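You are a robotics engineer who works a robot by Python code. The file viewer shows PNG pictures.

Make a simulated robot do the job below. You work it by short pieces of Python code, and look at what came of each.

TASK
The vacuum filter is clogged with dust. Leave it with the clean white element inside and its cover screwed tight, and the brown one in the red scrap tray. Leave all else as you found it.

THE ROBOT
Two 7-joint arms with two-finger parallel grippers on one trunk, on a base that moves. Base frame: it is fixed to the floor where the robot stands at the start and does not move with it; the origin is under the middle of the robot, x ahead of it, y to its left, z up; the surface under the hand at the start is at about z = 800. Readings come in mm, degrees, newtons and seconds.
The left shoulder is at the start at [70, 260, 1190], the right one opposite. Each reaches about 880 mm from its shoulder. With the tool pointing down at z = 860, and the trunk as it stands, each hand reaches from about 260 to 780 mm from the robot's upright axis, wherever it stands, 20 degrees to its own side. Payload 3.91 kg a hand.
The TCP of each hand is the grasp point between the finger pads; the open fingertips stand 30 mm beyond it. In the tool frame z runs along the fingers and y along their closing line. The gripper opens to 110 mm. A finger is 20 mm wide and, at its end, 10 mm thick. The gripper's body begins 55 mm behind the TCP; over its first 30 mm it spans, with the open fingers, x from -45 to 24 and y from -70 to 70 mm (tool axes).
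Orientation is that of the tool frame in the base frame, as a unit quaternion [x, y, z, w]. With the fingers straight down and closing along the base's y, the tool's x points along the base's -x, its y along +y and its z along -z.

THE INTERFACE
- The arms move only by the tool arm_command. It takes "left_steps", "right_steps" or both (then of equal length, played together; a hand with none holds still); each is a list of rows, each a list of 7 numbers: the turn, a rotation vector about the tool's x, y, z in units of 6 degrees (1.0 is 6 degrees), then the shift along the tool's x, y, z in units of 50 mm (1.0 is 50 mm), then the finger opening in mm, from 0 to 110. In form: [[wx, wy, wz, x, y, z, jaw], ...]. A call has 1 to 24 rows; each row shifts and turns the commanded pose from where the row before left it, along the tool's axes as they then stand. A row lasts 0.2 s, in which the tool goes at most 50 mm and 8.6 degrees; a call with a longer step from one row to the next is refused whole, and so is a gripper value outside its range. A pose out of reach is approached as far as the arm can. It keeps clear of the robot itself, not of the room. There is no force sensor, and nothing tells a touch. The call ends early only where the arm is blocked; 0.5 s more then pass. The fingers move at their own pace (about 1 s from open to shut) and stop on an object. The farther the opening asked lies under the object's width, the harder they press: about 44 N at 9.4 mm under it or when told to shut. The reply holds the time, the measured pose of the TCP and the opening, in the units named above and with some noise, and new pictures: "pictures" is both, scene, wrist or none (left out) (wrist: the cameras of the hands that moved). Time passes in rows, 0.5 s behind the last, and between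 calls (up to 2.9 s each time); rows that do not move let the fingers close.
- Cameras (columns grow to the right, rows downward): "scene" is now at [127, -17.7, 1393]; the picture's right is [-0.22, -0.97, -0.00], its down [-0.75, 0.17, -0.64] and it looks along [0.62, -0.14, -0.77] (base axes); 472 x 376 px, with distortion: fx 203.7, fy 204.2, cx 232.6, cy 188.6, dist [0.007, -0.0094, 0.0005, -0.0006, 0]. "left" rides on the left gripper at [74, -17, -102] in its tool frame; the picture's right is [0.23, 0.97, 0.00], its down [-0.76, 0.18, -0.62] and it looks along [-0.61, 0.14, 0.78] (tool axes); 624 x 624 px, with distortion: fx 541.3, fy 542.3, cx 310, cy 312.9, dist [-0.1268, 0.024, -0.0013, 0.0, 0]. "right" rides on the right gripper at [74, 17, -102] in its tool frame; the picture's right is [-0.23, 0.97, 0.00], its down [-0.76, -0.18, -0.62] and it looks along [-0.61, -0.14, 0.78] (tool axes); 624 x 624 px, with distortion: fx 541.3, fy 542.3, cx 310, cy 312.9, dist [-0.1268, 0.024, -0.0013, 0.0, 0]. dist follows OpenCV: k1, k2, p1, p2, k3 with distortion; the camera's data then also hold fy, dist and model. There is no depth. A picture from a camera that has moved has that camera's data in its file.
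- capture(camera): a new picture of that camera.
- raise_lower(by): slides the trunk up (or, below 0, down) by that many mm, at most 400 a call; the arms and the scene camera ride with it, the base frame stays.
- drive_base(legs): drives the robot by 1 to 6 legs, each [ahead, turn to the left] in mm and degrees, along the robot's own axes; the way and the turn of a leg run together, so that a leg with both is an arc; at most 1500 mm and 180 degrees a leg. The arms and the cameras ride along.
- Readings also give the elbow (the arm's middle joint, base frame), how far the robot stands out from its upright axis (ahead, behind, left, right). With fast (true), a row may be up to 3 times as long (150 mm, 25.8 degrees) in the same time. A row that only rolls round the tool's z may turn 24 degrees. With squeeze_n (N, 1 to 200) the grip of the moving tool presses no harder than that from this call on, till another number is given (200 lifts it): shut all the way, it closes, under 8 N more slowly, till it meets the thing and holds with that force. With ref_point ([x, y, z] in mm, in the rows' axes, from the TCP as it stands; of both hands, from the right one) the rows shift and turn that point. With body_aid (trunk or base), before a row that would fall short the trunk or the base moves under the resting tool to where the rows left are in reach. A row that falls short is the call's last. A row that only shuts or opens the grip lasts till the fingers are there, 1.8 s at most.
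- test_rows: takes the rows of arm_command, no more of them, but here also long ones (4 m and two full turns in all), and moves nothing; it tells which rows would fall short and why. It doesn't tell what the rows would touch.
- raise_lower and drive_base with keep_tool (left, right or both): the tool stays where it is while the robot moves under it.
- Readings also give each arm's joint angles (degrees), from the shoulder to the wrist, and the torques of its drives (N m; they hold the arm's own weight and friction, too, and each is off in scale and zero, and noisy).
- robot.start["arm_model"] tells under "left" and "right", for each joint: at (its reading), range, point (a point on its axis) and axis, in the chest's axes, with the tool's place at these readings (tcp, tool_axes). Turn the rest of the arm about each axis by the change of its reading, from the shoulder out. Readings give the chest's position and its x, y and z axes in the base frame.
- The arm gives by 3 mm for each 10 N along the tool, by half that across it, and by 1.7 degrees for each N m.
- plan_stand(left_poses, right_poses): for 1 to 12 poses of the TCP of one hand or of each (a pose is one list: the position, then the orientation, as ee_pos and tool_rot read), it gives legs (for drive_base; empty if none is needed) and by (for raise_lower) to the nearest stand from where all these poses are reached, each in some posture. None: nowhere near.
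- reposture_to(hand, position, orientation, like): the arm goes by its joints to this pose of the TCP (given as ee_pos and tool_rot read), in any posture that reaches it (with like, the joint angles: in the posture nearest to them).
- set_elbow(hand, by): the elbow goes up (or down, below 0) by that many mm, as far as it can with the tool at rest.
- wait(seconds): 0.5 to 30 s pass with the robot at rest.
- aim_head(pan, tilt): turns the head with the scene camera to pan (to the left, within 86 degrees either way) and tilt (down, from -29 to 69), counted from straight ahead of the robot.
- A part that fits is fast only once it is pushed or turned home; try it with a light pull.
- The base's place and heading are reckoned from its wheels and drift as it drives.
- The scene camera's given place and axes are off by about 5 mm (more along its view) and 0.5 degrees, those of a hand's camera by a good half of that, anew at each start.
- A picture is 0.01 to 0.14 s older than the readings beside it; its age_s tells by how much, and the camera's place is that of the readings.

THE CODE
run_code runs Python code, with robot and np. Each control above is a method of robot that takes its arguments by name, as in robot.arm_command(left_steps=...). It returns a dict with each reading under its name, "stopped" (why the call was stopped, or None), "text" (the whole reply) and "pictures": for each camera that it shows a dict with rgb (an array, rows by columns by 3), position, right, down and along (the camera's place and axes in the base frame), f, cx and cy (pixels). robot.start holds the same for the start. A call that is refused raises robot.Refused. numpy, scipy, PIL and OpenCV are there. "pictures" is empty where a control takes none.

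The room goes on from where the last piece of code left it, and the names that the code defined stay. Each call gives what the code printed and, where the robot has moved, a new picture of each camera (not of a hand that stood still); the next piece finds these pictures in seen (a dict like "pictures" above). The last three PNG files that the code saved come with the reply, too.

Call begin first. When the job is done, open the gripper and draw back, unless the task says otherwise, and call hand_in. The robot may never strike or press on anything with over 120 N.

Request:
begin()

```text
The code runs in /workdir/runs/start0.
t: 0.0
left_ee_pos: [628.6, 66.2, 1009.2]
left_tool_rot: [0.0, 1.0, 0.001, -0.001]
left_grip_width: 109.7
left_joint angles: [105.5, -3.0, -109.6, 52.0, -83.6, 24.8, 143.7]
left_joint torques: [27.36, 0.3, 4.41, -2.89, 0.19, 0.0, -0.11]
left_elbow: [436.7, 210.5, 1276.6]
right_ee_pos: [479.7, -411.8, 1096.1]
right_tool_rot: [0.0, 1.0, 0.001, 0.0]
right_grip_width: 109.9
right_joint angles: [139.5, -8.1, 131.7, 108.8, 44.0, 36.9, 172.5]
right_joint torques: [19.02, -2.67, -4.6, -6.21, -0.17, -0.16, 0.08]
right_elbow: [332.0, -230.2, 1465.3]
trunk travel left (down, up): [-700.0, 240.0]
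robot x, y, heading: [-1.9, 1.5, 0.0]
stands out: [683.0, 284.0, 323.0, 482.0]
chest position: [-0.6, 0.7, 1190.3]
chest axes: [[1.0, 0.0, -0.0002], [0.0, 1.0, 0.0001], [0.0002, -0.0001, 1.0]]
head pan, tilt: [-12.8, 50.6]
at 0 s; pictures: scene, right, left
```

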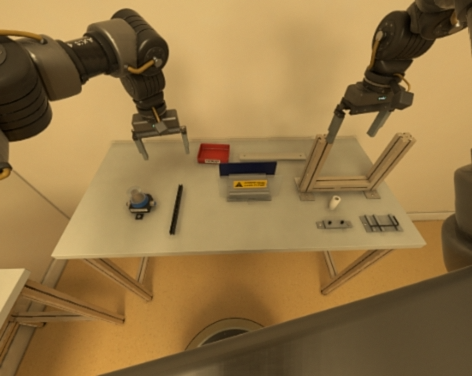

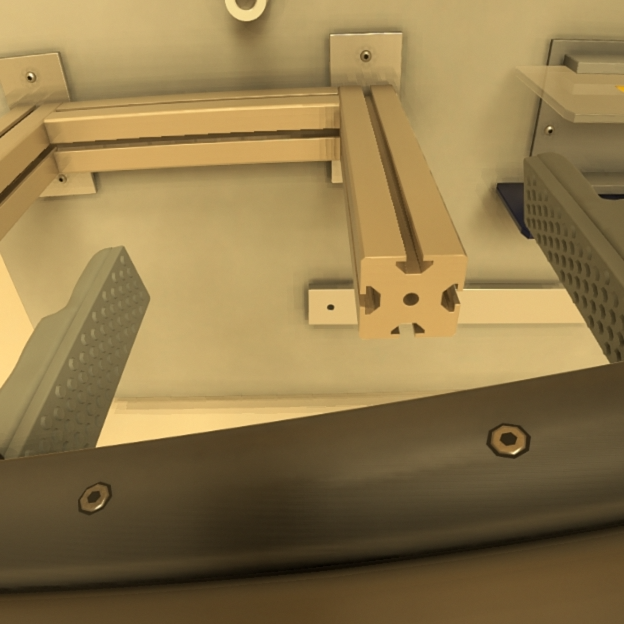

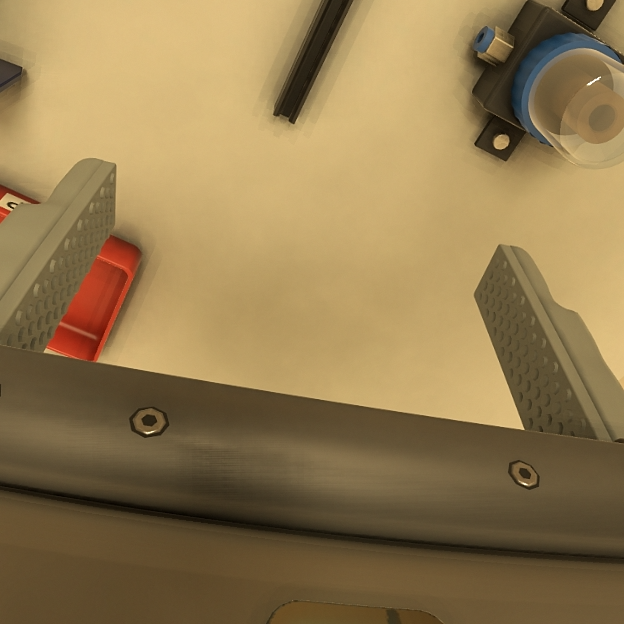

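```python
import numpy as np, cv2, json
from PIL import Image
from scipy.spatial.transform import Rotation as R
s=robot.start
print({k:v for k,v in s.items() if k not in ('pictures','text')})
for k,p in s['pictures'].items():
    print(k,{a:(b if a!='rgb' else b.shape) for a,b in p.items()})
im=s['pictures']['scene']['rgb']
Image.fromarray(im).crop((40,100,440,280)).resize((1600,720),Image.LANCZOS).save('a.png')
```

```text
{'stopped': None, 't': 0.0, 'left_ee_pos': [628.6, 66.2, 1009.2], 'left_tool_rot': [0.0, 1.0, 0.001, -0.001], 'left_grip_width': 109.7, 'left_joint angles': [105.5, -3.0, -109.6, 52.0, -83.6, 24.8, 143.7], 'left_joint torques': [27.36, 0.3, 4.41, -2.89, 0.19, 0.0, -0.11], 'left_elbow': [436.7, 210.5, 1276.6], 'right_ee_pos': [479.7, -411.8, 1096.1], 'right_tool_rot': [0.0, 1.0, 0.001, 0.0], 'right_grip_width': 109.9, 'right_joint angles': [139.5, -8.1, 131.7, 108.8, 44.0, 36.9, 172.5], 'right_joint torques': [19.02, -2.67, -4.6, -6.21, -0.17, -0.16, 0.08], 'right_elbow': [332.0, -230.2, 1465.3], 'trunk travel left (down, up)': [-700.0, 240.0], 'robot x, y, heading': [-1.9, 1.5, 0.0], 'stands out': [683.0, 284.0, 323.0, 482.0], 'chest position': [-0.6, 0.7, 1190.3], 'chest axes': [[1.0, 0.0, -0.0002], [0.0, 1.0, 0.0001], [0.0002, -0.0001, 1.0]], 'head pan, tilt': [-12.8, 50.6], 'arm_model': {'left': {'at': [105.55, -3.04, -109.65, 52.0, -83.65, 24.77, 143.72], 'range': [[-66.0, 170.0], [-23.0, 147.0], [-147.0, 147.0], [2.0, 144.0], [-84.0, 84.0], [-115.0, 115.0], [-172.0, 172.0]], 'point': [[69.8, 187.9, 0.1], [69.8, 260.3, 0.1], [179.0, 254.2, 30.5], [435.1, 211.0, 91.0], [602.9, 48.1, 80.6], [629.1, 67.3, 10.2], [629.0, 67.3, -44.8]], 'axis': [[0.0, -1.0, 0.0001], [-0.2683, 0.0001, 0.9633], [-0.962, 0.0531, -0.2679], [0.2699, 0.3356, -0.9025], [-0.7322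, -0.5371, -0.4187], [-0.5916, 0.8062, 0.0004], [0.0005, -0.0001, 1.0]], 'slides': [False, False, False, False, False, False, False], 'tcp': [629.0, 67.3, -179.8], 'tool_axes': [[-1.0, 0.0001, 0.0005], [0.0001, 1.0, 0.0001], [-0.0005, 0.0001, -1.0]]}, 'right': {'at': [139.54, -8.07, 131.69, 108.78, 44.03, 36.87, 172.46], 'range': [[-66.0, 170.0], [-23.0, 147.0], [-147.0, 147.0], [2.0, 144.0], [-84.0, 84.0], [-115.0, 115.0], [-172.0, 172.0]], 'point': [[69.8, -187.7, 0.1], [69.8, -260.0, 0.1], [142.7, -244.1, 85.6], [330.6, -229.8, 274.3], [433.4, -406.0, 159.4], [479.5, -412.1, 97.4], [479.5, -412.1, 42.4]], 'axis': [[0.0, -1.0, 0.0001], [0.761, -0.0001, -0.6487], [0.6423, 0.1404, 0.7535], [0.5078, 0.6584, -0.5556], [0.7929, -0.1051, 0.6002], [0.1311, 0.9914, 0.0005], [0.0004, 0.0004, -1.0]], 'slides': [False, False, False, False, False, False, False], 'tcp': [479.6, -412.0, -92.6], 'tool_axes': [[-1.0, -0.0002, -0.0004], [-0.0002, 1.0, 0.0004], [0.0004, 0.0004, -1.0]]}}}
scene {'position': array([ 127. ,  -17.7, 1393. ]), 'right': array([-2.222e-01, -9.750e-01, -1.000e-04]), 'down': array([-0.753 ,  0.1717, -0.6352]), 'along': array([ 0.6193, -0.1411, -0.7723]), 'f': 203.7, 'cx': 232.6, 'cy': 188.6, 'fy': 204.2, 'dist': array([ 0.007 , -0.0094,  0.0005, -0.0006,  0.    ]), 'model': 'radial', 'age_s': 0.118, 'rgb': (376, 472, 3)}
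right {'position': array([ 406.5, -394.9, 1199.7]), 'right': array([0.2266, 0.974 , 0.0013]), 'down': array([ 0.7616, -0.178 ,  0.6231]), 'along': array([ 0.6071, -0.1402, -0.7822]), 'f': 541.3, 'cx': 310.0, 'cy': 312.9, 'fy': 542.3, 'dist': array([-0.1268,  0.024 , -0.0013,  0.    ,  0.    ]), 'model': 'radial', 'age_s': 0.092, 'rgb': (624, 624, 3)}
left {'position': array([ 556.5,   49.3, 1112.4]), 'right': array([-0.2272,  0.9739,  0.001 ]), 'down': array([0.7622, 0.1771, 0.6227]), 'along': array([ 0.6062,  0.1422, -0.7825]), 'f': 541.3, 'cx': 310.0, 'cy': 312.9, 'fy': 542.3, 'dist': array([-0.1268,  0.024 , -0.0013,  0.    ,  0.    ]), 'model': 'radial', 'age_s': 0.112, 'rgb': (624, 624, 3)}
at 0 s; pictures: a.png
```

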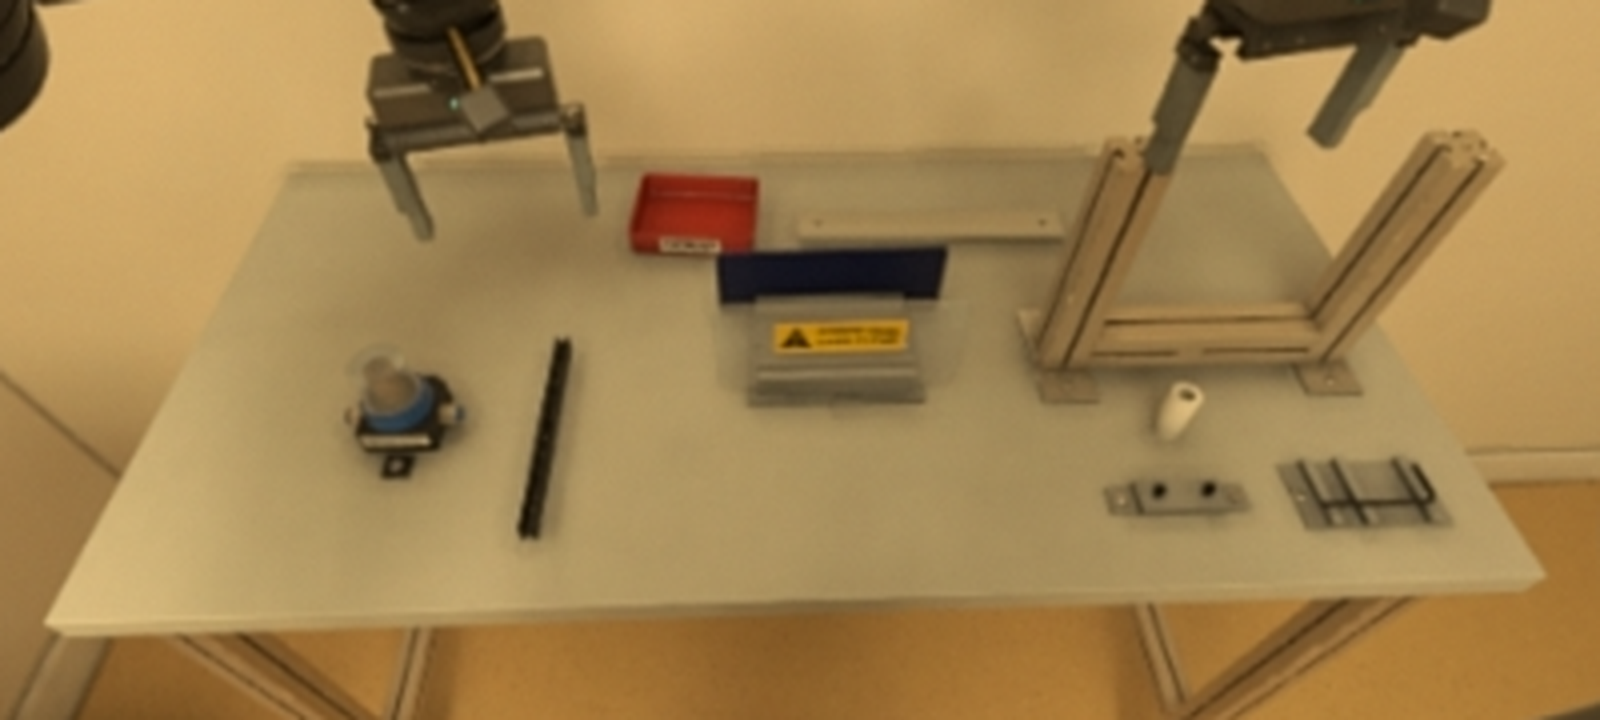

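```python
np.set_printoptions(precision=2,suppress=True)
def Kd(p):
    return np.array([[p['f'],0,p['cx']],[0,p.get('fy',p['f']),p['cy']],[0,0,1.]]),np.array(p.get('dist',np.zeros(5)),float)
def ray(p,u,v):
    K,d=Kd(p)
    n=cv2.undistortPointsIter(np.array([[[u,v]]],float),K,d,None,None,(cv2.TERM_CRITERIA_COUNT|cv2.TERM_CRITERIA_EPS,50,1e-9))[0,0]
    r=n[0]*np.array(p['right'])+n[1]*np.array(p['down'])+np.array(p['along'])
    return np.array(p['position'],float),r/np.linalg.norm(r)
def onz(p,u,v,z):
    o,r=ray(p,u,v); return o+r*(z-o[2])/r[2]
def proj(p,P):
    K,d=Kd(p); P=np.atleast_2d(np.array(P,float))-p['position']
    c=np.stack([P@p['right'],P@p['down'],P@p['along']],1)
    uv,_=cv2.projectPoints(c,np.zeros(3),np.zeros(3),K,d)
    return uv[:,0,:]
def tri(obs):
    A=np.zeros((3,3));b=np.zeros(3);L=[]
    for p,u,v in obs:
        o,r=ray(p,u,v);M=np.eye(3)-np.outer(r,r);A+=M;b+=M@o;L.append((o,M))
    X=np.linalg.solve(A,b)
    return X,[round(float(np.linalg.norm(M@(X-o))),2) for o,M in L]
def crop(p,box,name,sc=4):
    im=Image.fromarray(p['rgb']).crop(box); im.resize((im.width*sc,im.height*sc),Image.BICUBIC).save(name)
S=s['pictures']['scene'];L0=s['pictures']['left'];R0=s['pictures']['right']
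def sp(u,v): return (40+u/4-0.5,100+v/4-0.5)
for n,uv in dict(filt=(400,420),tab=(397,465),white=(1170,430),tray=(695,225),c1=(50,625),c2=(1545,575),c3=(290,165),c4=(1262,145),blk1=(562,342),blk2=(528,535),postL=(1068,385),postR=(1330,380)).items():
    print(n,onz(S,*sp(*uv),800))
print(tri([(S,*sp(562,342)),(L0,285,118)]))
print(tri([(S,*sp(1187,394)),(R0,245,0)]))
print(tri([(S,*sp(1128,152)),(R0,411,298)]))
print(tri([(S,*sp(378,372)),(L0,603,117)]))
print(onz(L0,501,141,805),onz(L0,594,2,805))
```

```text
filt [604.97 211.09 800.  ]
tab [557.38 210.74 800.  ]
white [ 443.85 -447.55  800.  ]
tray [800.89 -85.08 800.  ]
c1 [470.97 453.34 800.  ]
c2 [ 256.65 -661.26  800.  ]
c3 [1008.48  357.67  800.  ]
c4 [ 791.1  -770.33  800.  ]
blk1 [664.57  66.   800.  ]
blk2 [466.47 104.92 800.  ]
postL [ 509.43 -382.5   800.  ]
postR [ 461.3  -620.33  800.  ]
(array([657.99,  61.89, 807.99]), [3.05, 3.05])
(array([ 442.92, -440.57,  855.01]), [0.9, 0.9])
(array([ 549.45, -383.38, 1023.78]), [3.73, 3.73])
(array([601.59, 202.73, 868.82]), [2.14, 2.14])
[642.45 186.   805.  ] [557.83 203.43 805.  ]
at 0 s; pictures: none, as the robot has not moved
```

```python
state={'last':s}
def pose(h,r=None):
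    r=r or state['last']
    return np.array(r[h+'_ee_pos'],float),R.from_quat(r[h+'_tool_rot'])
DOWN=R.from_quat([0,1,0,0])
def yawR(a): return R.from_euler('z',a,degrees=True)*DOWN
cmd={h:pose(h) for h in('left','right')}
jaw={'left':110,'right':110}
def mkrows(p0,r0,p1,r1,j,step=35,rstep=7,n=None):
    dr=(r0.inv()*r1).as_rotvec()
    if n is None: n=int(max(1,np.ceil(np.linalg.norm(p1-p0)/step),np.ceil(np.degrees(np.linalg.norm(dr))/rstep)))
    rows=[];pp,rr=p0,r0
    for i in range(1,n+1):
        pn=p0+(p1-p0)*i/n; rn=r0*R.from_rotvec(dr*i/n)
        w=np.degrees((rr.inv()*rn).as_rotvec())/6; t=rr.inv().apply(pn-pp)/50
        rows.append([float(x) for x in (*w,*t,j)]);pp,rr=pn,rn
    return rows
def show(h,r):
    p,q=pose(h,r);cp,cq=cmd[h]
    e=np.degrees((q*cq.inv()).as_rotvec())
    print(h,'t',r['t'],'pos',p,'err',p-cp,'rot err',e,'jaw',r[h+'_grip_width'],'stop',r['stopped'])
    print('   q',r[h+'_joint angles'],'tau',r[h+'_joint torques'])
def send(h,rows,**kw):
    for i in range(0,len(rows),24):
        r=robot.arm_command(**{h+'_steps':rows[i:i+24]},**kw); state['last']=r
        if r['stopped']: print('STOPPED',r['text']);break
    return r
def go(h,p=None,rot=None,j=None,step=35,rstep=7,n=None,hold=0,quiet=False,**kw):
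    p0,r0=cmd[h]
    p1=p0 if p is None else np.array(p,float); r1=r0 if rot is None else rot
    if j is not None: jaw[h]=j
    rows=mkrows(p0,r0,p1,r1,jaw[h],step,rstep,n)+[[0,0,0,0,0,0,jaw[h]]]*hold
    r=send(h,rows,**kw)
    cmd[h]=(p1,r1)
    if not quiet or r['stopped']: show(h,r)
    if r['stopped']: cmd[h]=pose(h,r)
    return r
def test(h,ps,j=None):
    p0,r0=cmd[h];rows=[]
    for p1,r1 in ps:
        p1=np.array(p1,float)
        rows+=mkrows(p0,r0,p1,r1,jaw[h],step=1000,rstep=60);p0,r0=p1,r1
    t=robot.test_rows(**{h+'_steps':rows});print(t['text']);return t
def cap(c):
    return robot.capture(camera=c)['pictures'][c]
test('left',[([520,180,1000],DOWN)])
r=go('left',[520,180,1000],DOWN)
print(r['text'])
```

```text
every row is in reach
left t 1.7 pos [520.4 180.  999.5] err [ 0.4  0.  -0.5] rot err [0.11 0.   0.  ] jaw 109.7 stop None
   q [114.0, 23.1, -113.4, 103.7, -71.7, 18.2, 168.9] tau [22.55, -2.39, 6.13, -2.38, 0.08, 0.05, -0.25]
t: 1.7
left_ee_pos: [520.4, 180.0, 999.5]
left_tool_rot: [0.0, 1.0, 0.001, 0.0]
left_grip_width: 109.7
left_joint angles: [114.0, 23.1, -113.4, 103.7, -71.7, 18.2, 168.9]
left_joint torques: [22.55, -2.39, 6.13, -2.38, 0.08, 0.05, -0.25]
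left_elbow: [400.6, 384.7, 1321.7]
right_ee_pos: [480.0, -412.3, 1095.8]
right_tool_rot: [0.0, 1.0, 0.001, 0.0]
right_grip_width: 109.9
right_joint angles: [139.7, -8.1, 131.7, 108.7, 44.1, 37.1, 172.5]
right_joint torques: [18.61, -2.88, -4.76, -5.92, -0.16, -0.2, 0.04]
right_elbow: [328.7, -230.5, 1462.2]
left joints allow a turn about the tool's z of: [350.0, 0.0]
trunk travel left (down, up): [-700.0, 240.0]
robot x, y, heading: [-1.9, 1.5, 0.0]
stands out: [566.0, 284.0, 454.0, 483.0]
chest position: [1.4, -0.2, 1187.9]
chest axes: [[1.0, -0.0001, -0.0005], [0.0001, 1.0, 0.0006], [0.0005, -0.0006, 1.0]]
head pan, tilt: [-12.8, 50.6]
at 2 s; pictures: scene, left
```

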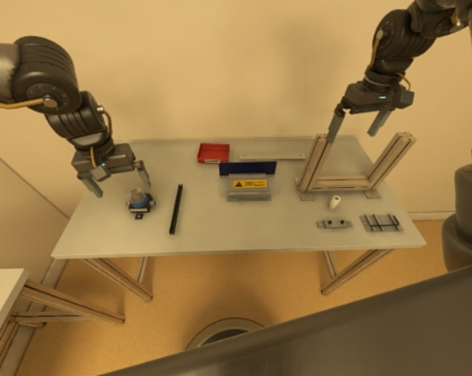

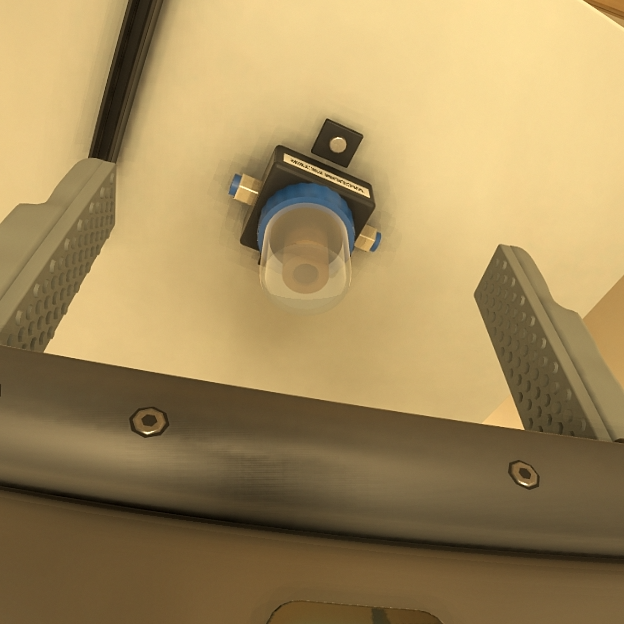

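```python
L1=seen['left']
crop(L1,(210,100,410,330),'a.png',5)
def tiltR(yaw,tilt): # tilt>0: fingers point more forward (along yaw direction)
    return R.from_euler('z',yaw,degrees=True)*R.from_euler('y',-tilt,degrees=True)*DOWN
print(tiltR(0,30).apply([0,0,1]))
test('left',[([500,180,925],tiltR(0,25))])
print(robot.start['text'][-600:])
```

```text
[ 0.5   0.   -0.87]
left hand would fall short: row 1 (row 1: joint 5, 7 at its end (1 is at the shoulder); short by 52.0 mm and 17.0 degrees; another posture of the arm reaches the last pose; with body_aid the robot looks for a place from which the rows are in reach)
.89, 0.19, 0.0, -0.11]
left_elbow: [436.7, 210.5, 1276.6]
right_ee_pos: [479.7, -411.8, 1096.1]
right_tool_rot: [0.0, 1.0, 0.001, 0.0]
right_grip_width: 109.9
right_joint angles: [139.5, -8.1, 131.7, 108.8, 44.0, 36.9, 172.5]
right_joint torques: [19.02, -2.67, -4.6, -6.21, -0.17, -0.16, 0.08]
right_elbow: [332.0, -230.2, 1465.3]
trunk travel left (down, up): [-700.0, 240.0]
robot x, y, heading: [-1.9, 1.5, 0.0]
stands out: [683.0, 284.0, 323.0, 482.0]
chest position: [-0.6, 0.7, 1190.3]
chest axes: [[1.0, 0.0, -0.0002], [0.0, 1.0, 0.0001], [0.0002, -0.0001, 1.0]]
head pan, tilt: [-12.8, 50.6]
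at 2 s; pictures: scene, a.png
```

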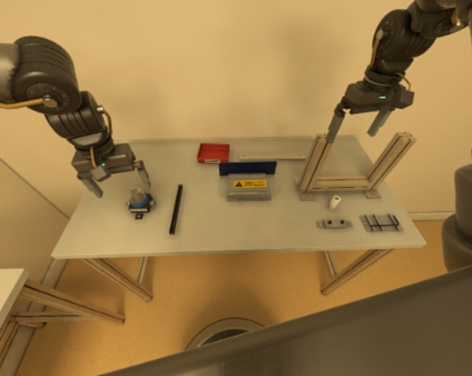

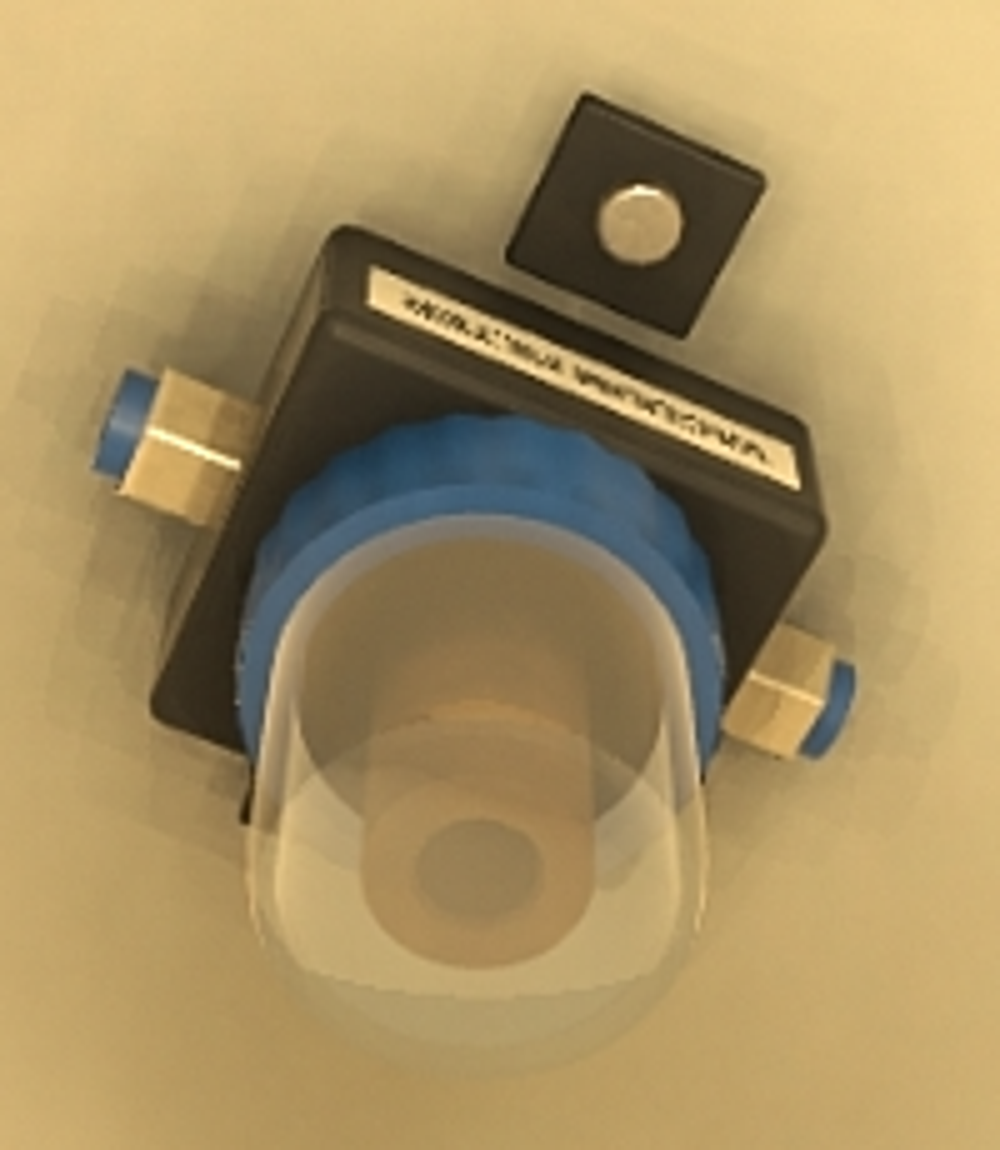

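```python
crop(L0,(460,0,624,180),'a.png',5)
print('elem top',tri([(L1,305.5,273.2),(L0,602,117)]))
print('bolt',tri([(L1,337.6,144.6),(L0,594,3)]))
AM=s['arm_model']
def fk(h,q,r=None):
    r=r or state['last'];m=AM[h]
    Rm=np.eye(3);t=np.zeros(3);pts=[]
    for i in range(7):
        a=np.array(m['axis'][i]);pt=np.array(m['point'][i])
        pts.append(Rm@pt+t)
        Ri=R.from_rotvec(a/np.linalg.norm(a)*np.radians(q[i]-m['at'][i])).as_matrix()
        t=t+Rm@(pt-Ri@pt);Rm=Rm@Ri
    C=np.array(r['chest axes']).T;c=np.array(r['chest position'])
    P=C@(Rm@np.array(m['tcp'])+t)+c;O=C@Rm@np.array(m['tool_axes']).T
    return P,R.from_matrix(O),[C@x+c for x in pts]
print(fk('left',state['last']['left_joint angles'])[:2][0])
```

```text
elem top (array([599.95, 195.64, 876.01]), [0.31, 0.31])
bolt (array([558.18, 204.87, 802.33]), [0.17, 0.17])
[521.38 180.81 999.51]
at 2 s; pictures: a.png
```

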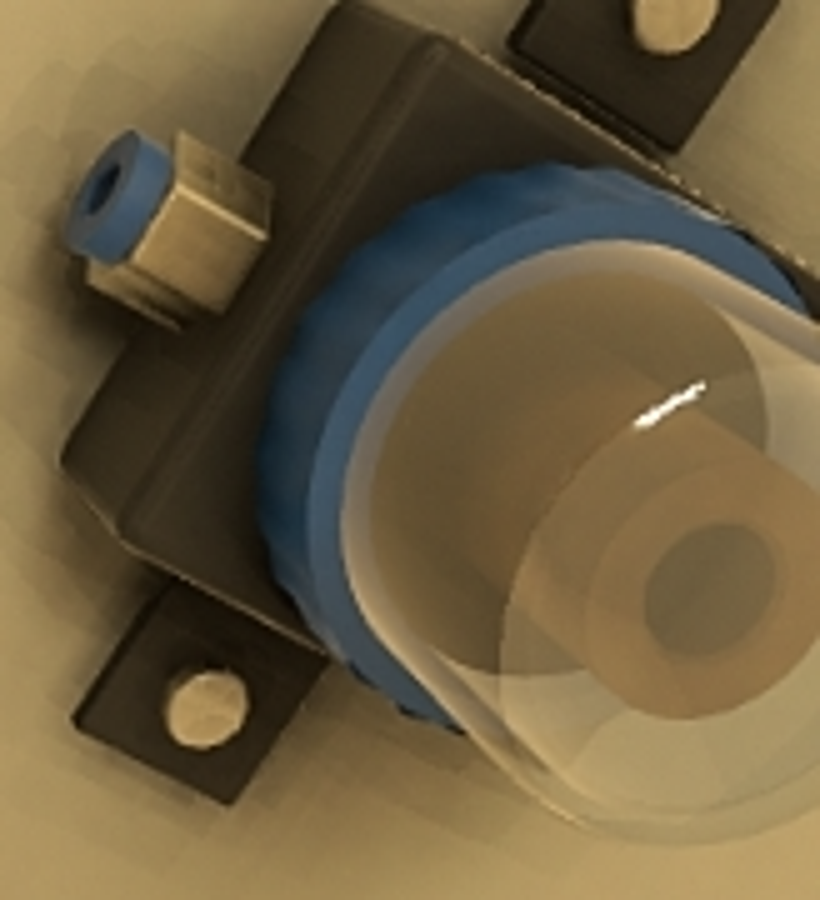

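```python
views={}
test('left',[([600,196,940],yawR(0)),([600,196,940],yawR(-90)),([600,196,940],yawR(-180)),([600,196,940],yawR(-270))])
go('left',[600,196,990],yawR(0))
go('left',[600,196,935],yawR(0),hold=1)
views['a0']=cap('left')
go('left',None,yawR(-90),rstep=20,hold=1)
views['a90']=cap('left')
Image.fromarray(views['a0']['rgb']).save('a.png')
```

```text
every row is in reach
left t 2.8 pos [600.5 196.9 990.1] err [0.5 0.9 0.1] rot err [0.11 0.23 0.  ] jaw 109.7 stop None
   q [110.8, 17.8, -118.2, 80.6, -72.0, 23.2, 151.5] tau [26.38, -1.7, 6.28, -2.05, 0.23, -0.04, -0.09]
left t 3.8 pos [601.3 196.4 936.8] err [1.3 0.4 1.8] rot err [0.11 0.   0.  ] jaw 109.7 stop None
   q [105.2, 17.7, -119.8, 80.3, -67.6, 18.4, 152.4] tau [25.69, -1.63, 6.54, -1.36, 0.24, -0.05, -0.15]
left t 5.3 pos [601.2 195.9 937. ] err [ 1.2 -0.1  2. ] rot err [ 0.08  0.08 -0.24] jaw 109.7 stop None
   q [108.4, 16.3, -126.0, 81.9, -61.9, 21.7, 65.2] tau [25.69, -1.31, 5.9, -2.24, 0.07, -0.06, -0.11]
at 5 s; pictures: scene, left, a.png
```

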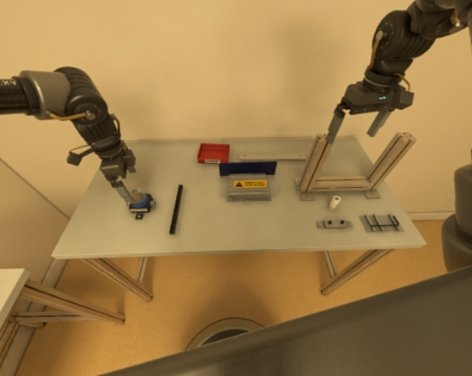

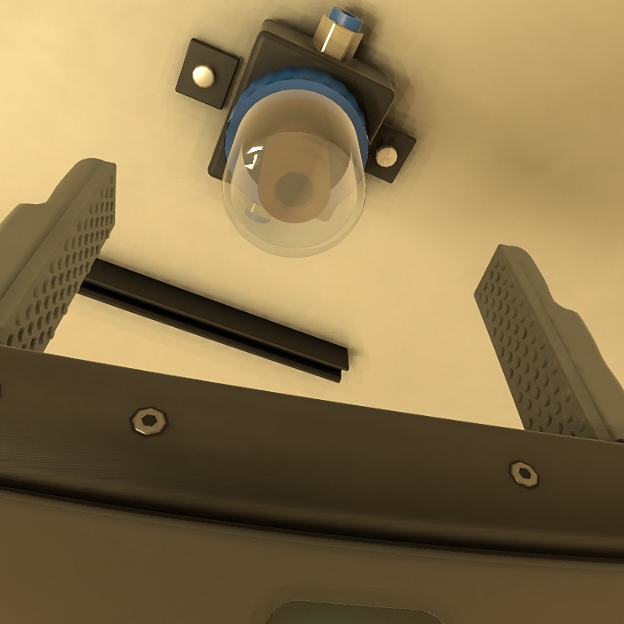

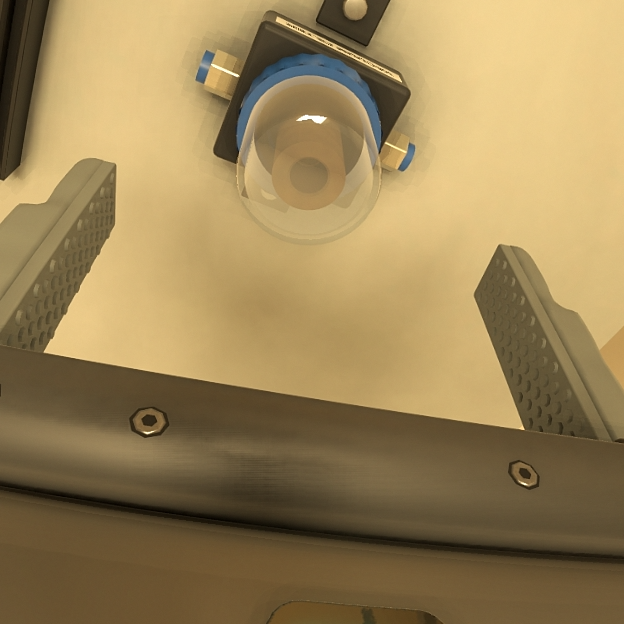

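```python
go('left',None,yawR(-180),rstep=20,hold=2)
views['a180']=cap('left')
go('left',None,yawR(-270),rstep=20,hold=2)
views['a270']=cap('left')
def sheet(ps,box,name,sc=3,cols=2):
    ims=[Image.fromarray(p['rgb'] if isinstance(p,dict) else p).crop(box) for p in ps]
    w,h=ims[0].width*sc,ims[0].height*sc
    out=Image.new('RGB',(w*cols,h*((len(ims)+cols-1)//cols)))
    for i,im in enumerate(ims): out.paste(im.resize((w,h),Image.BICUBIC),((i%cols)*w,(i//cols)*h))
    out.save(name)
sheet([views[k] for k in('a0','a90')],(170,0,440,270),'a.png',3)
sheet([views[k] for k in('a180','a270')],(170,0,440,270),'b.png',3)
```

```text
left t 6.8 pos [601.2 196.7 937. ] err [1.2 0.7 2. ] rot err [-0.11 -0.   -0.23] jaw 109.7 stop None
   q [108.8, 15.9, -127.4, 82.2, -60.3, 22.1, -24.1] tau [26.37, -2.05, 5.57, -2.94, 0.14, 0.01, -0.09]
left t 8.4 pos [601.6 197.2 935.1] err [1.6 1.2 0.1] rot err [-0.08 -0.08 -0.32] jaw 109.7 stop None
   q [108.4, 16.3, -126.3, 82.1, -61.4, 21.5, -114.6] tau [25.75, -1.31, 5.82, -1.98, 0.22, 0.06, -0.16]
at 8 s; pictures: scene, left, a.png, b.png
```

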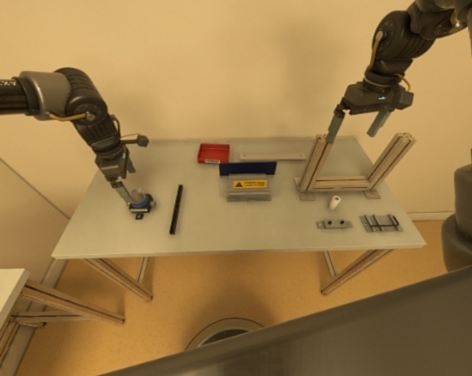

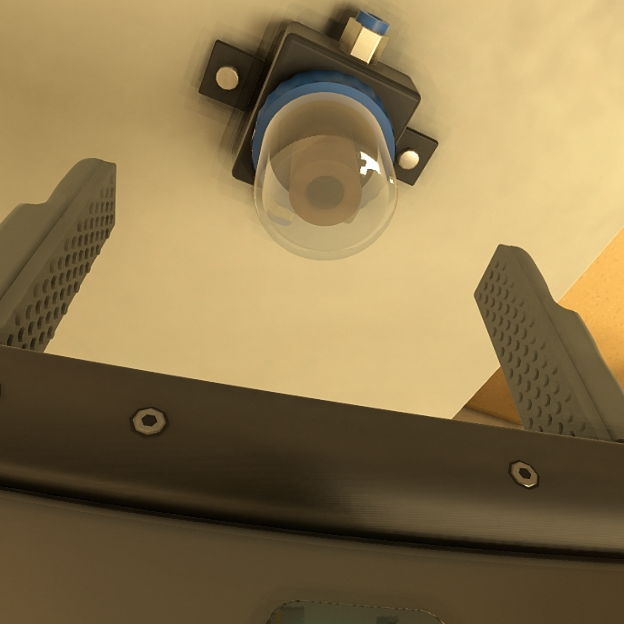

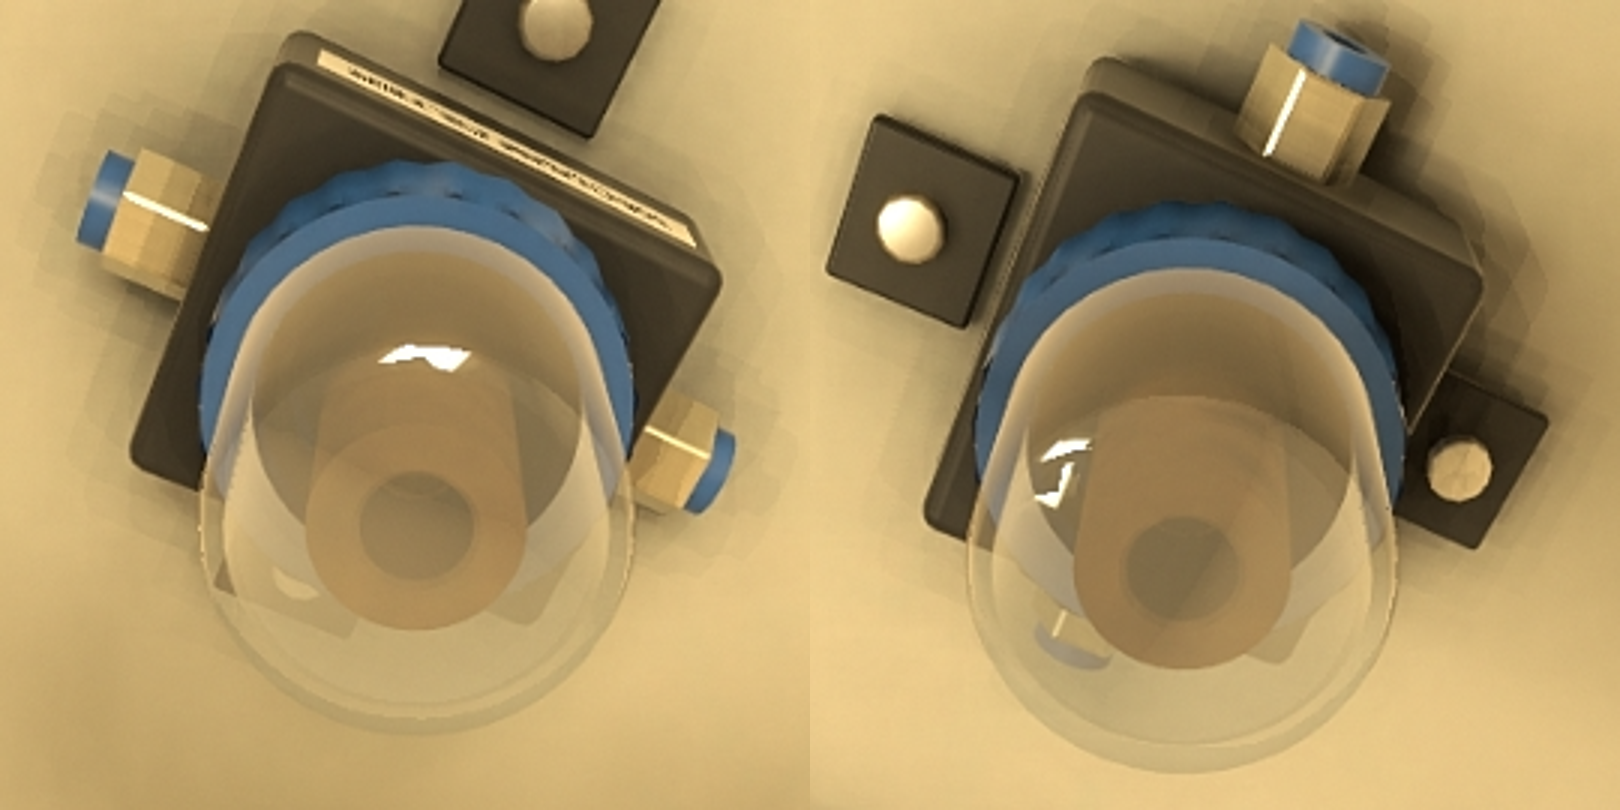

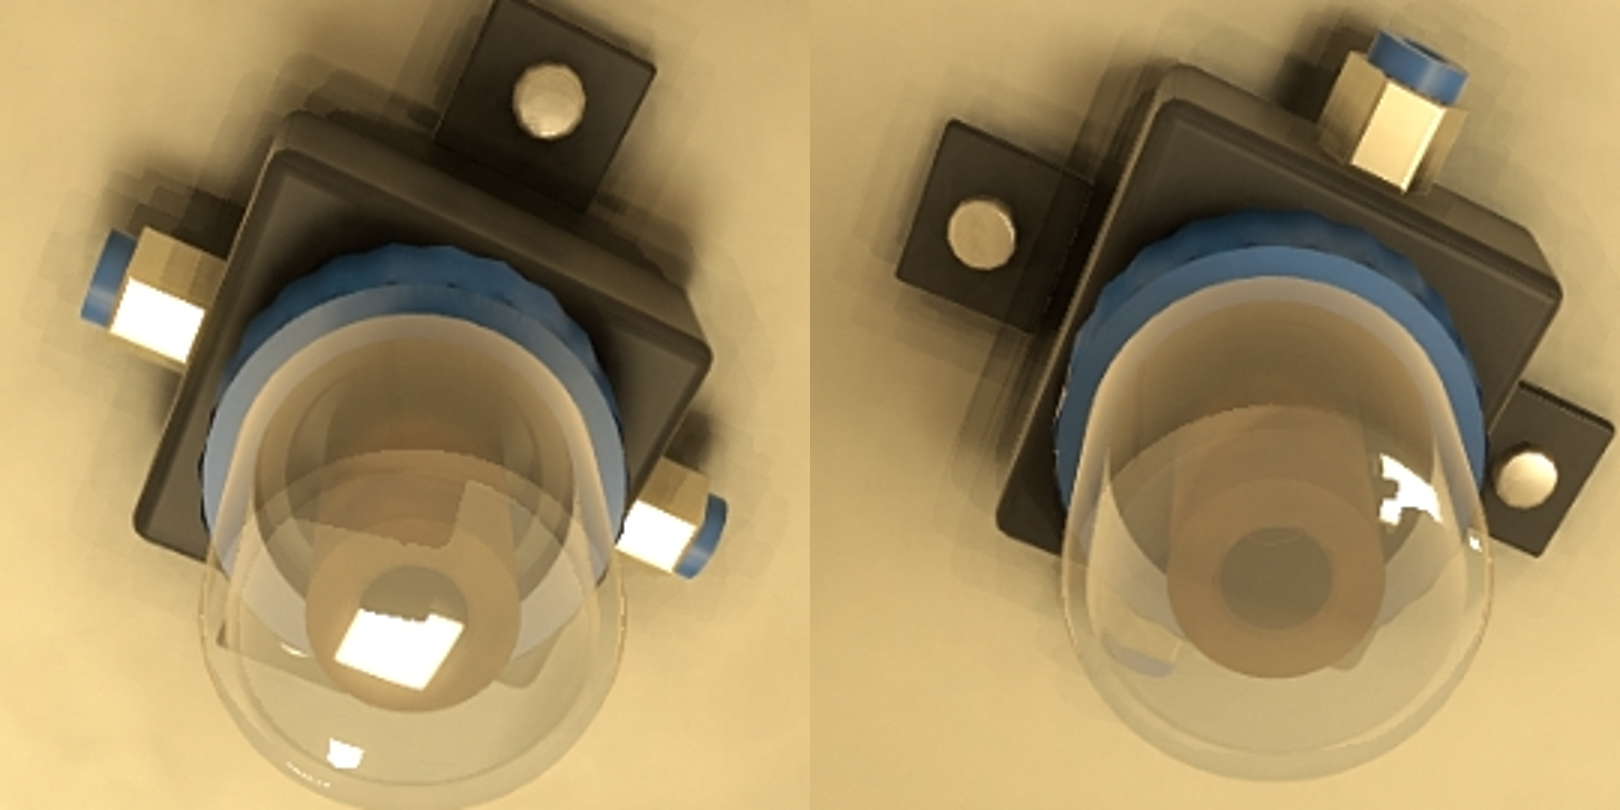

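```python
from scipy.optimize import least_squares
def c3(X,Y,x0=170,y0=0,sc=3): return (x0+X/sc-0.5,y0+Y/sc-0.5)
V=views
obs={'hole':[(V['a0'],*c3(416.5,525)),(V['a90'],*c3(372.5,568)),(V['a180'],*c3(413,617)),(V['a270'],*c3(467,579)),(L1,305.5,273.2),(L0,601.6,117.4)],
'b1':[(V['a0'],*c3(556,22)),(V['a90'],*c3(101,230)),(V['a270'],*c3(716,479)),(L1,337.6,144.4)],
'b2':[(V['a90'],*c3(649,468)),(V['a180'],*c3(549,100)),(V['a270'],*c3(171,233)),(L0,500.7,141.3)]}
for k,o in obs.items(): print(k,tri(o))
def corr(p,d):
    M=np.stack([p['right'],p['down'],p['along']],1)
    U,_,Vt=np.linalg.svd(M);M=U@Vt
    M2=M@R.from_rotvec(np.radians(d[:3])).as_matrix()
    q=dict(p);q['position']=p['position']+M@d[3:];q['right'],q['down'],q['along']=M2.T
    return q
def bundle(obs):
    ks=list(obs);x0=np.concatenate([np.zeros(6)]+[tri(obs[k])[0] for k in ks])
    def f(x):
        r=[x[:3]/0.3,x[3:6]/3]
        for i,k in enumerate(ks):
            for p,u,v in obs[k]: r.append((proj(corr(p,x[:6]),x[6+3*i:9+3*i])[0]-[u,v])/1.0)
        return np.concatenate(r)
    o=least_squares(f,x0);print('d',o.x[:6],'res',o.fun[6:])
    cov=np.linalg.inv(o.jac.T@o.jac);sd=np.sqrt(np.diag(cov));print('sd',sd)
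    for i,k in enumerate(ks): print(k,o.x[6+3*i:9+3*i])
    return o.x[:6]
dL=bundle(obs)
```

```text
hole (array([597.03, 194.37, 881.1 ]), [0.36, 0.91, 1.09, 0.83, 0.77, 2.88])
b1 (array([555.15, 203.24, 811.73]), [0.55, 0.71, 0.71, 0.66])
b2 (array([639.04, 185.58, 809.98]), [1.17, 1.11, 1.37, 2.92])
d [ 0.32  0.03 -0.    0.21 -1.11 -1.36] res [-0.53  0.44  0.71  0.73 -1.58 -0.93  1.05  0.03 -1.24 -0.48  0.72 -0.7
  0.05 -0.08  1.08  0.03  0.63  0.73 -0.66 -0.56  0.85  1.1  -1.38 -0.15
  0.73 -0.19 -0.59 -0.36]
sd [0.18 0.14 0.14 0.53 1.93 2.39 0.16 0.16 3.08 0.3  0.26 3.3  0.27 0.25
 3.3 ]
hole [596.41 194.69 876.57]
b1 [553.62 203.57 803.92]
b2 [639.69 185.95 802.67]
at 8 s; pictures: none, as the robot has not moved
```

```python
F=np.array([596.5,194.7])
def overlay(p,circles,box,sc=3,d=None,pts=()):
    q=corr(p,d) if d is not None else p
    im=Image.fromarray(p['rgb']).crop(box);im=np.array(im.resize((im.width*sc,im.height*sc),Image.BICUBIC))
    a=np.linspace(0,2*np.pi,73)
    for c,rad,col in circles:
        P=np.stack([c[0]+rad*np.cos(a),c[1]+rad*np.sin(a),c[2]+0*a],1)
        uv=(proj(q,P)-box[:2]+0.5)*sc-0.5
        for x in uv: cv2.circle(im,tuple(int(round(t)) for t in x),1,col,-1)
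    for P in pts:
        x=(proj(q,P)[0]-box[:2]+0.5)*sc-0.5; cv2.drawMarker(im,tuple(int(round(t)) for t in x),(255,0,255),cv2.MARKER_CROSS,12,1)
    return im
def hs(ims,name): Image.fromarray(np.hstack(ims)).save(name)
# body top corners
cs={'k1':[(V['a0'],*c3(283,68)),(V['a90'],*c3(935-810,522)),(V['a270'],*c3(1553-810,292))],
'k2':[(V['a0'],*c3(715,279)),(V['a90'],*c3(1090-810,98))],
'k3':[(V['a90'],*c3(1476-810,281)),(V['a180'],*c3(285,155))],
'k4':[(V['a180'],*c3(704,354)),(V['a270'],*c3(1175-810,103)),(V['a0'],*c3(137,460))]}
for k,o in cs.items(): print(k,tri([(corr(p,dL),u,v) for p,u,v in o]))
C=[((*F,876.5),12,(255,0,0)),((*F,876.5),6,(255,0,0)),((*F,843),26,(0,255,0)),((*F,827),26.5,(255,255,0)),((*F,843),22,(0,255,255)),((*F,885),22,(255,0,255))]
hs([overlay(V['a0'],C,(170,0,440,270),3,dL),overlay(L1,C,(220,150,400,330),4,dL)[:720].repeat(1,0)] if False else [overlay(V['a0'],C,(170,0,440,270),3,dL),overlay(V['a270'],C,(170,0,440,270),3,dL)],'a.png')
hs([overlay(L1,C,(220,150,400,330),5,dL),overlay(L0,C,(444,0,624,180),5,dL)],'b.png')
```

```text
k1 (array([564.19, 170.4 , 824.98]), [0.45, 0.36, 0.47])
k2 (array([575.78, 229.93, 824.62]), [0.33, 0.33])
k3 (array([629.01, 218.49, 821.74]), [0.22, 0.22])
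k4 (array([617.36, 159.61, 825.06]), [0.22, 0.47, 0.63])
at 8 s; pictures: a.png, b.png
```

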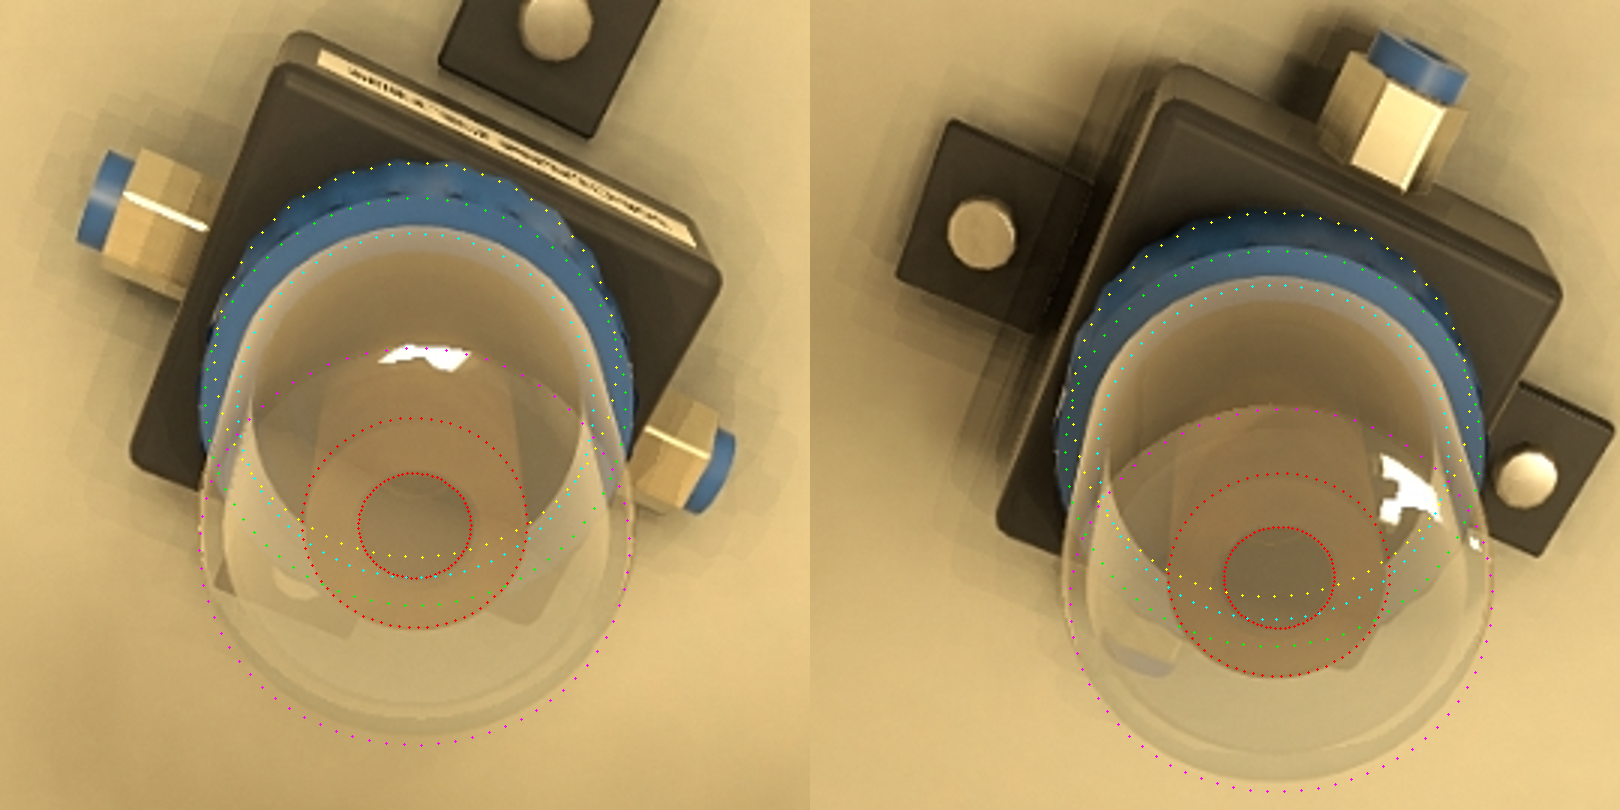

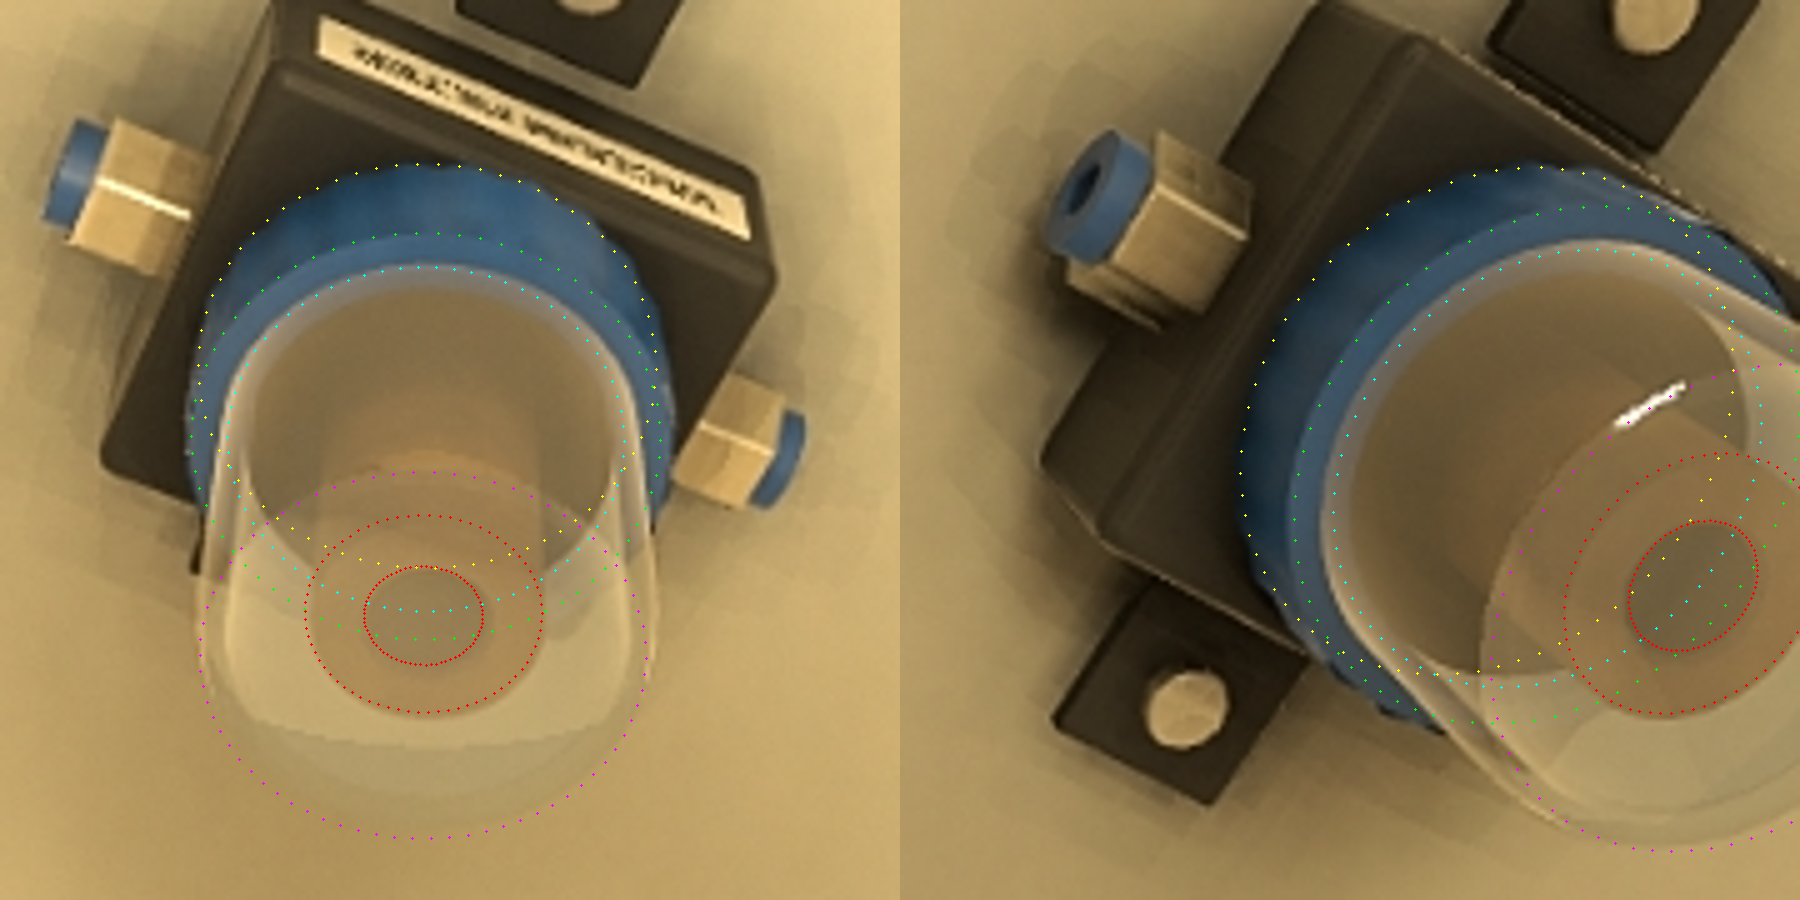

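```python
p=V['a270'];tp,tr=pose('left')
pts=[tp+tr.apply([x,y,30]) for x in(10,-10) for y in(-54.85,54.85)]
print(proj(p,pts),proj(corr(p,dL),pts))
hs([overlay(p,[],(60,140,160,240),8,dL,pts),overlay(p,[],(450,220,550,320),8,dL,pts)],'a.png')
```

```text
[[114.57 160.13]
 [502.04 242.69]
 [113.01 225.42]
 [474.31 296.59]] [[115.47 168.78]
 [499.4  250.12]
 [113.81 233.05]
 [472.08 303.3 ]]
at 8 s; pictures: a.png
```

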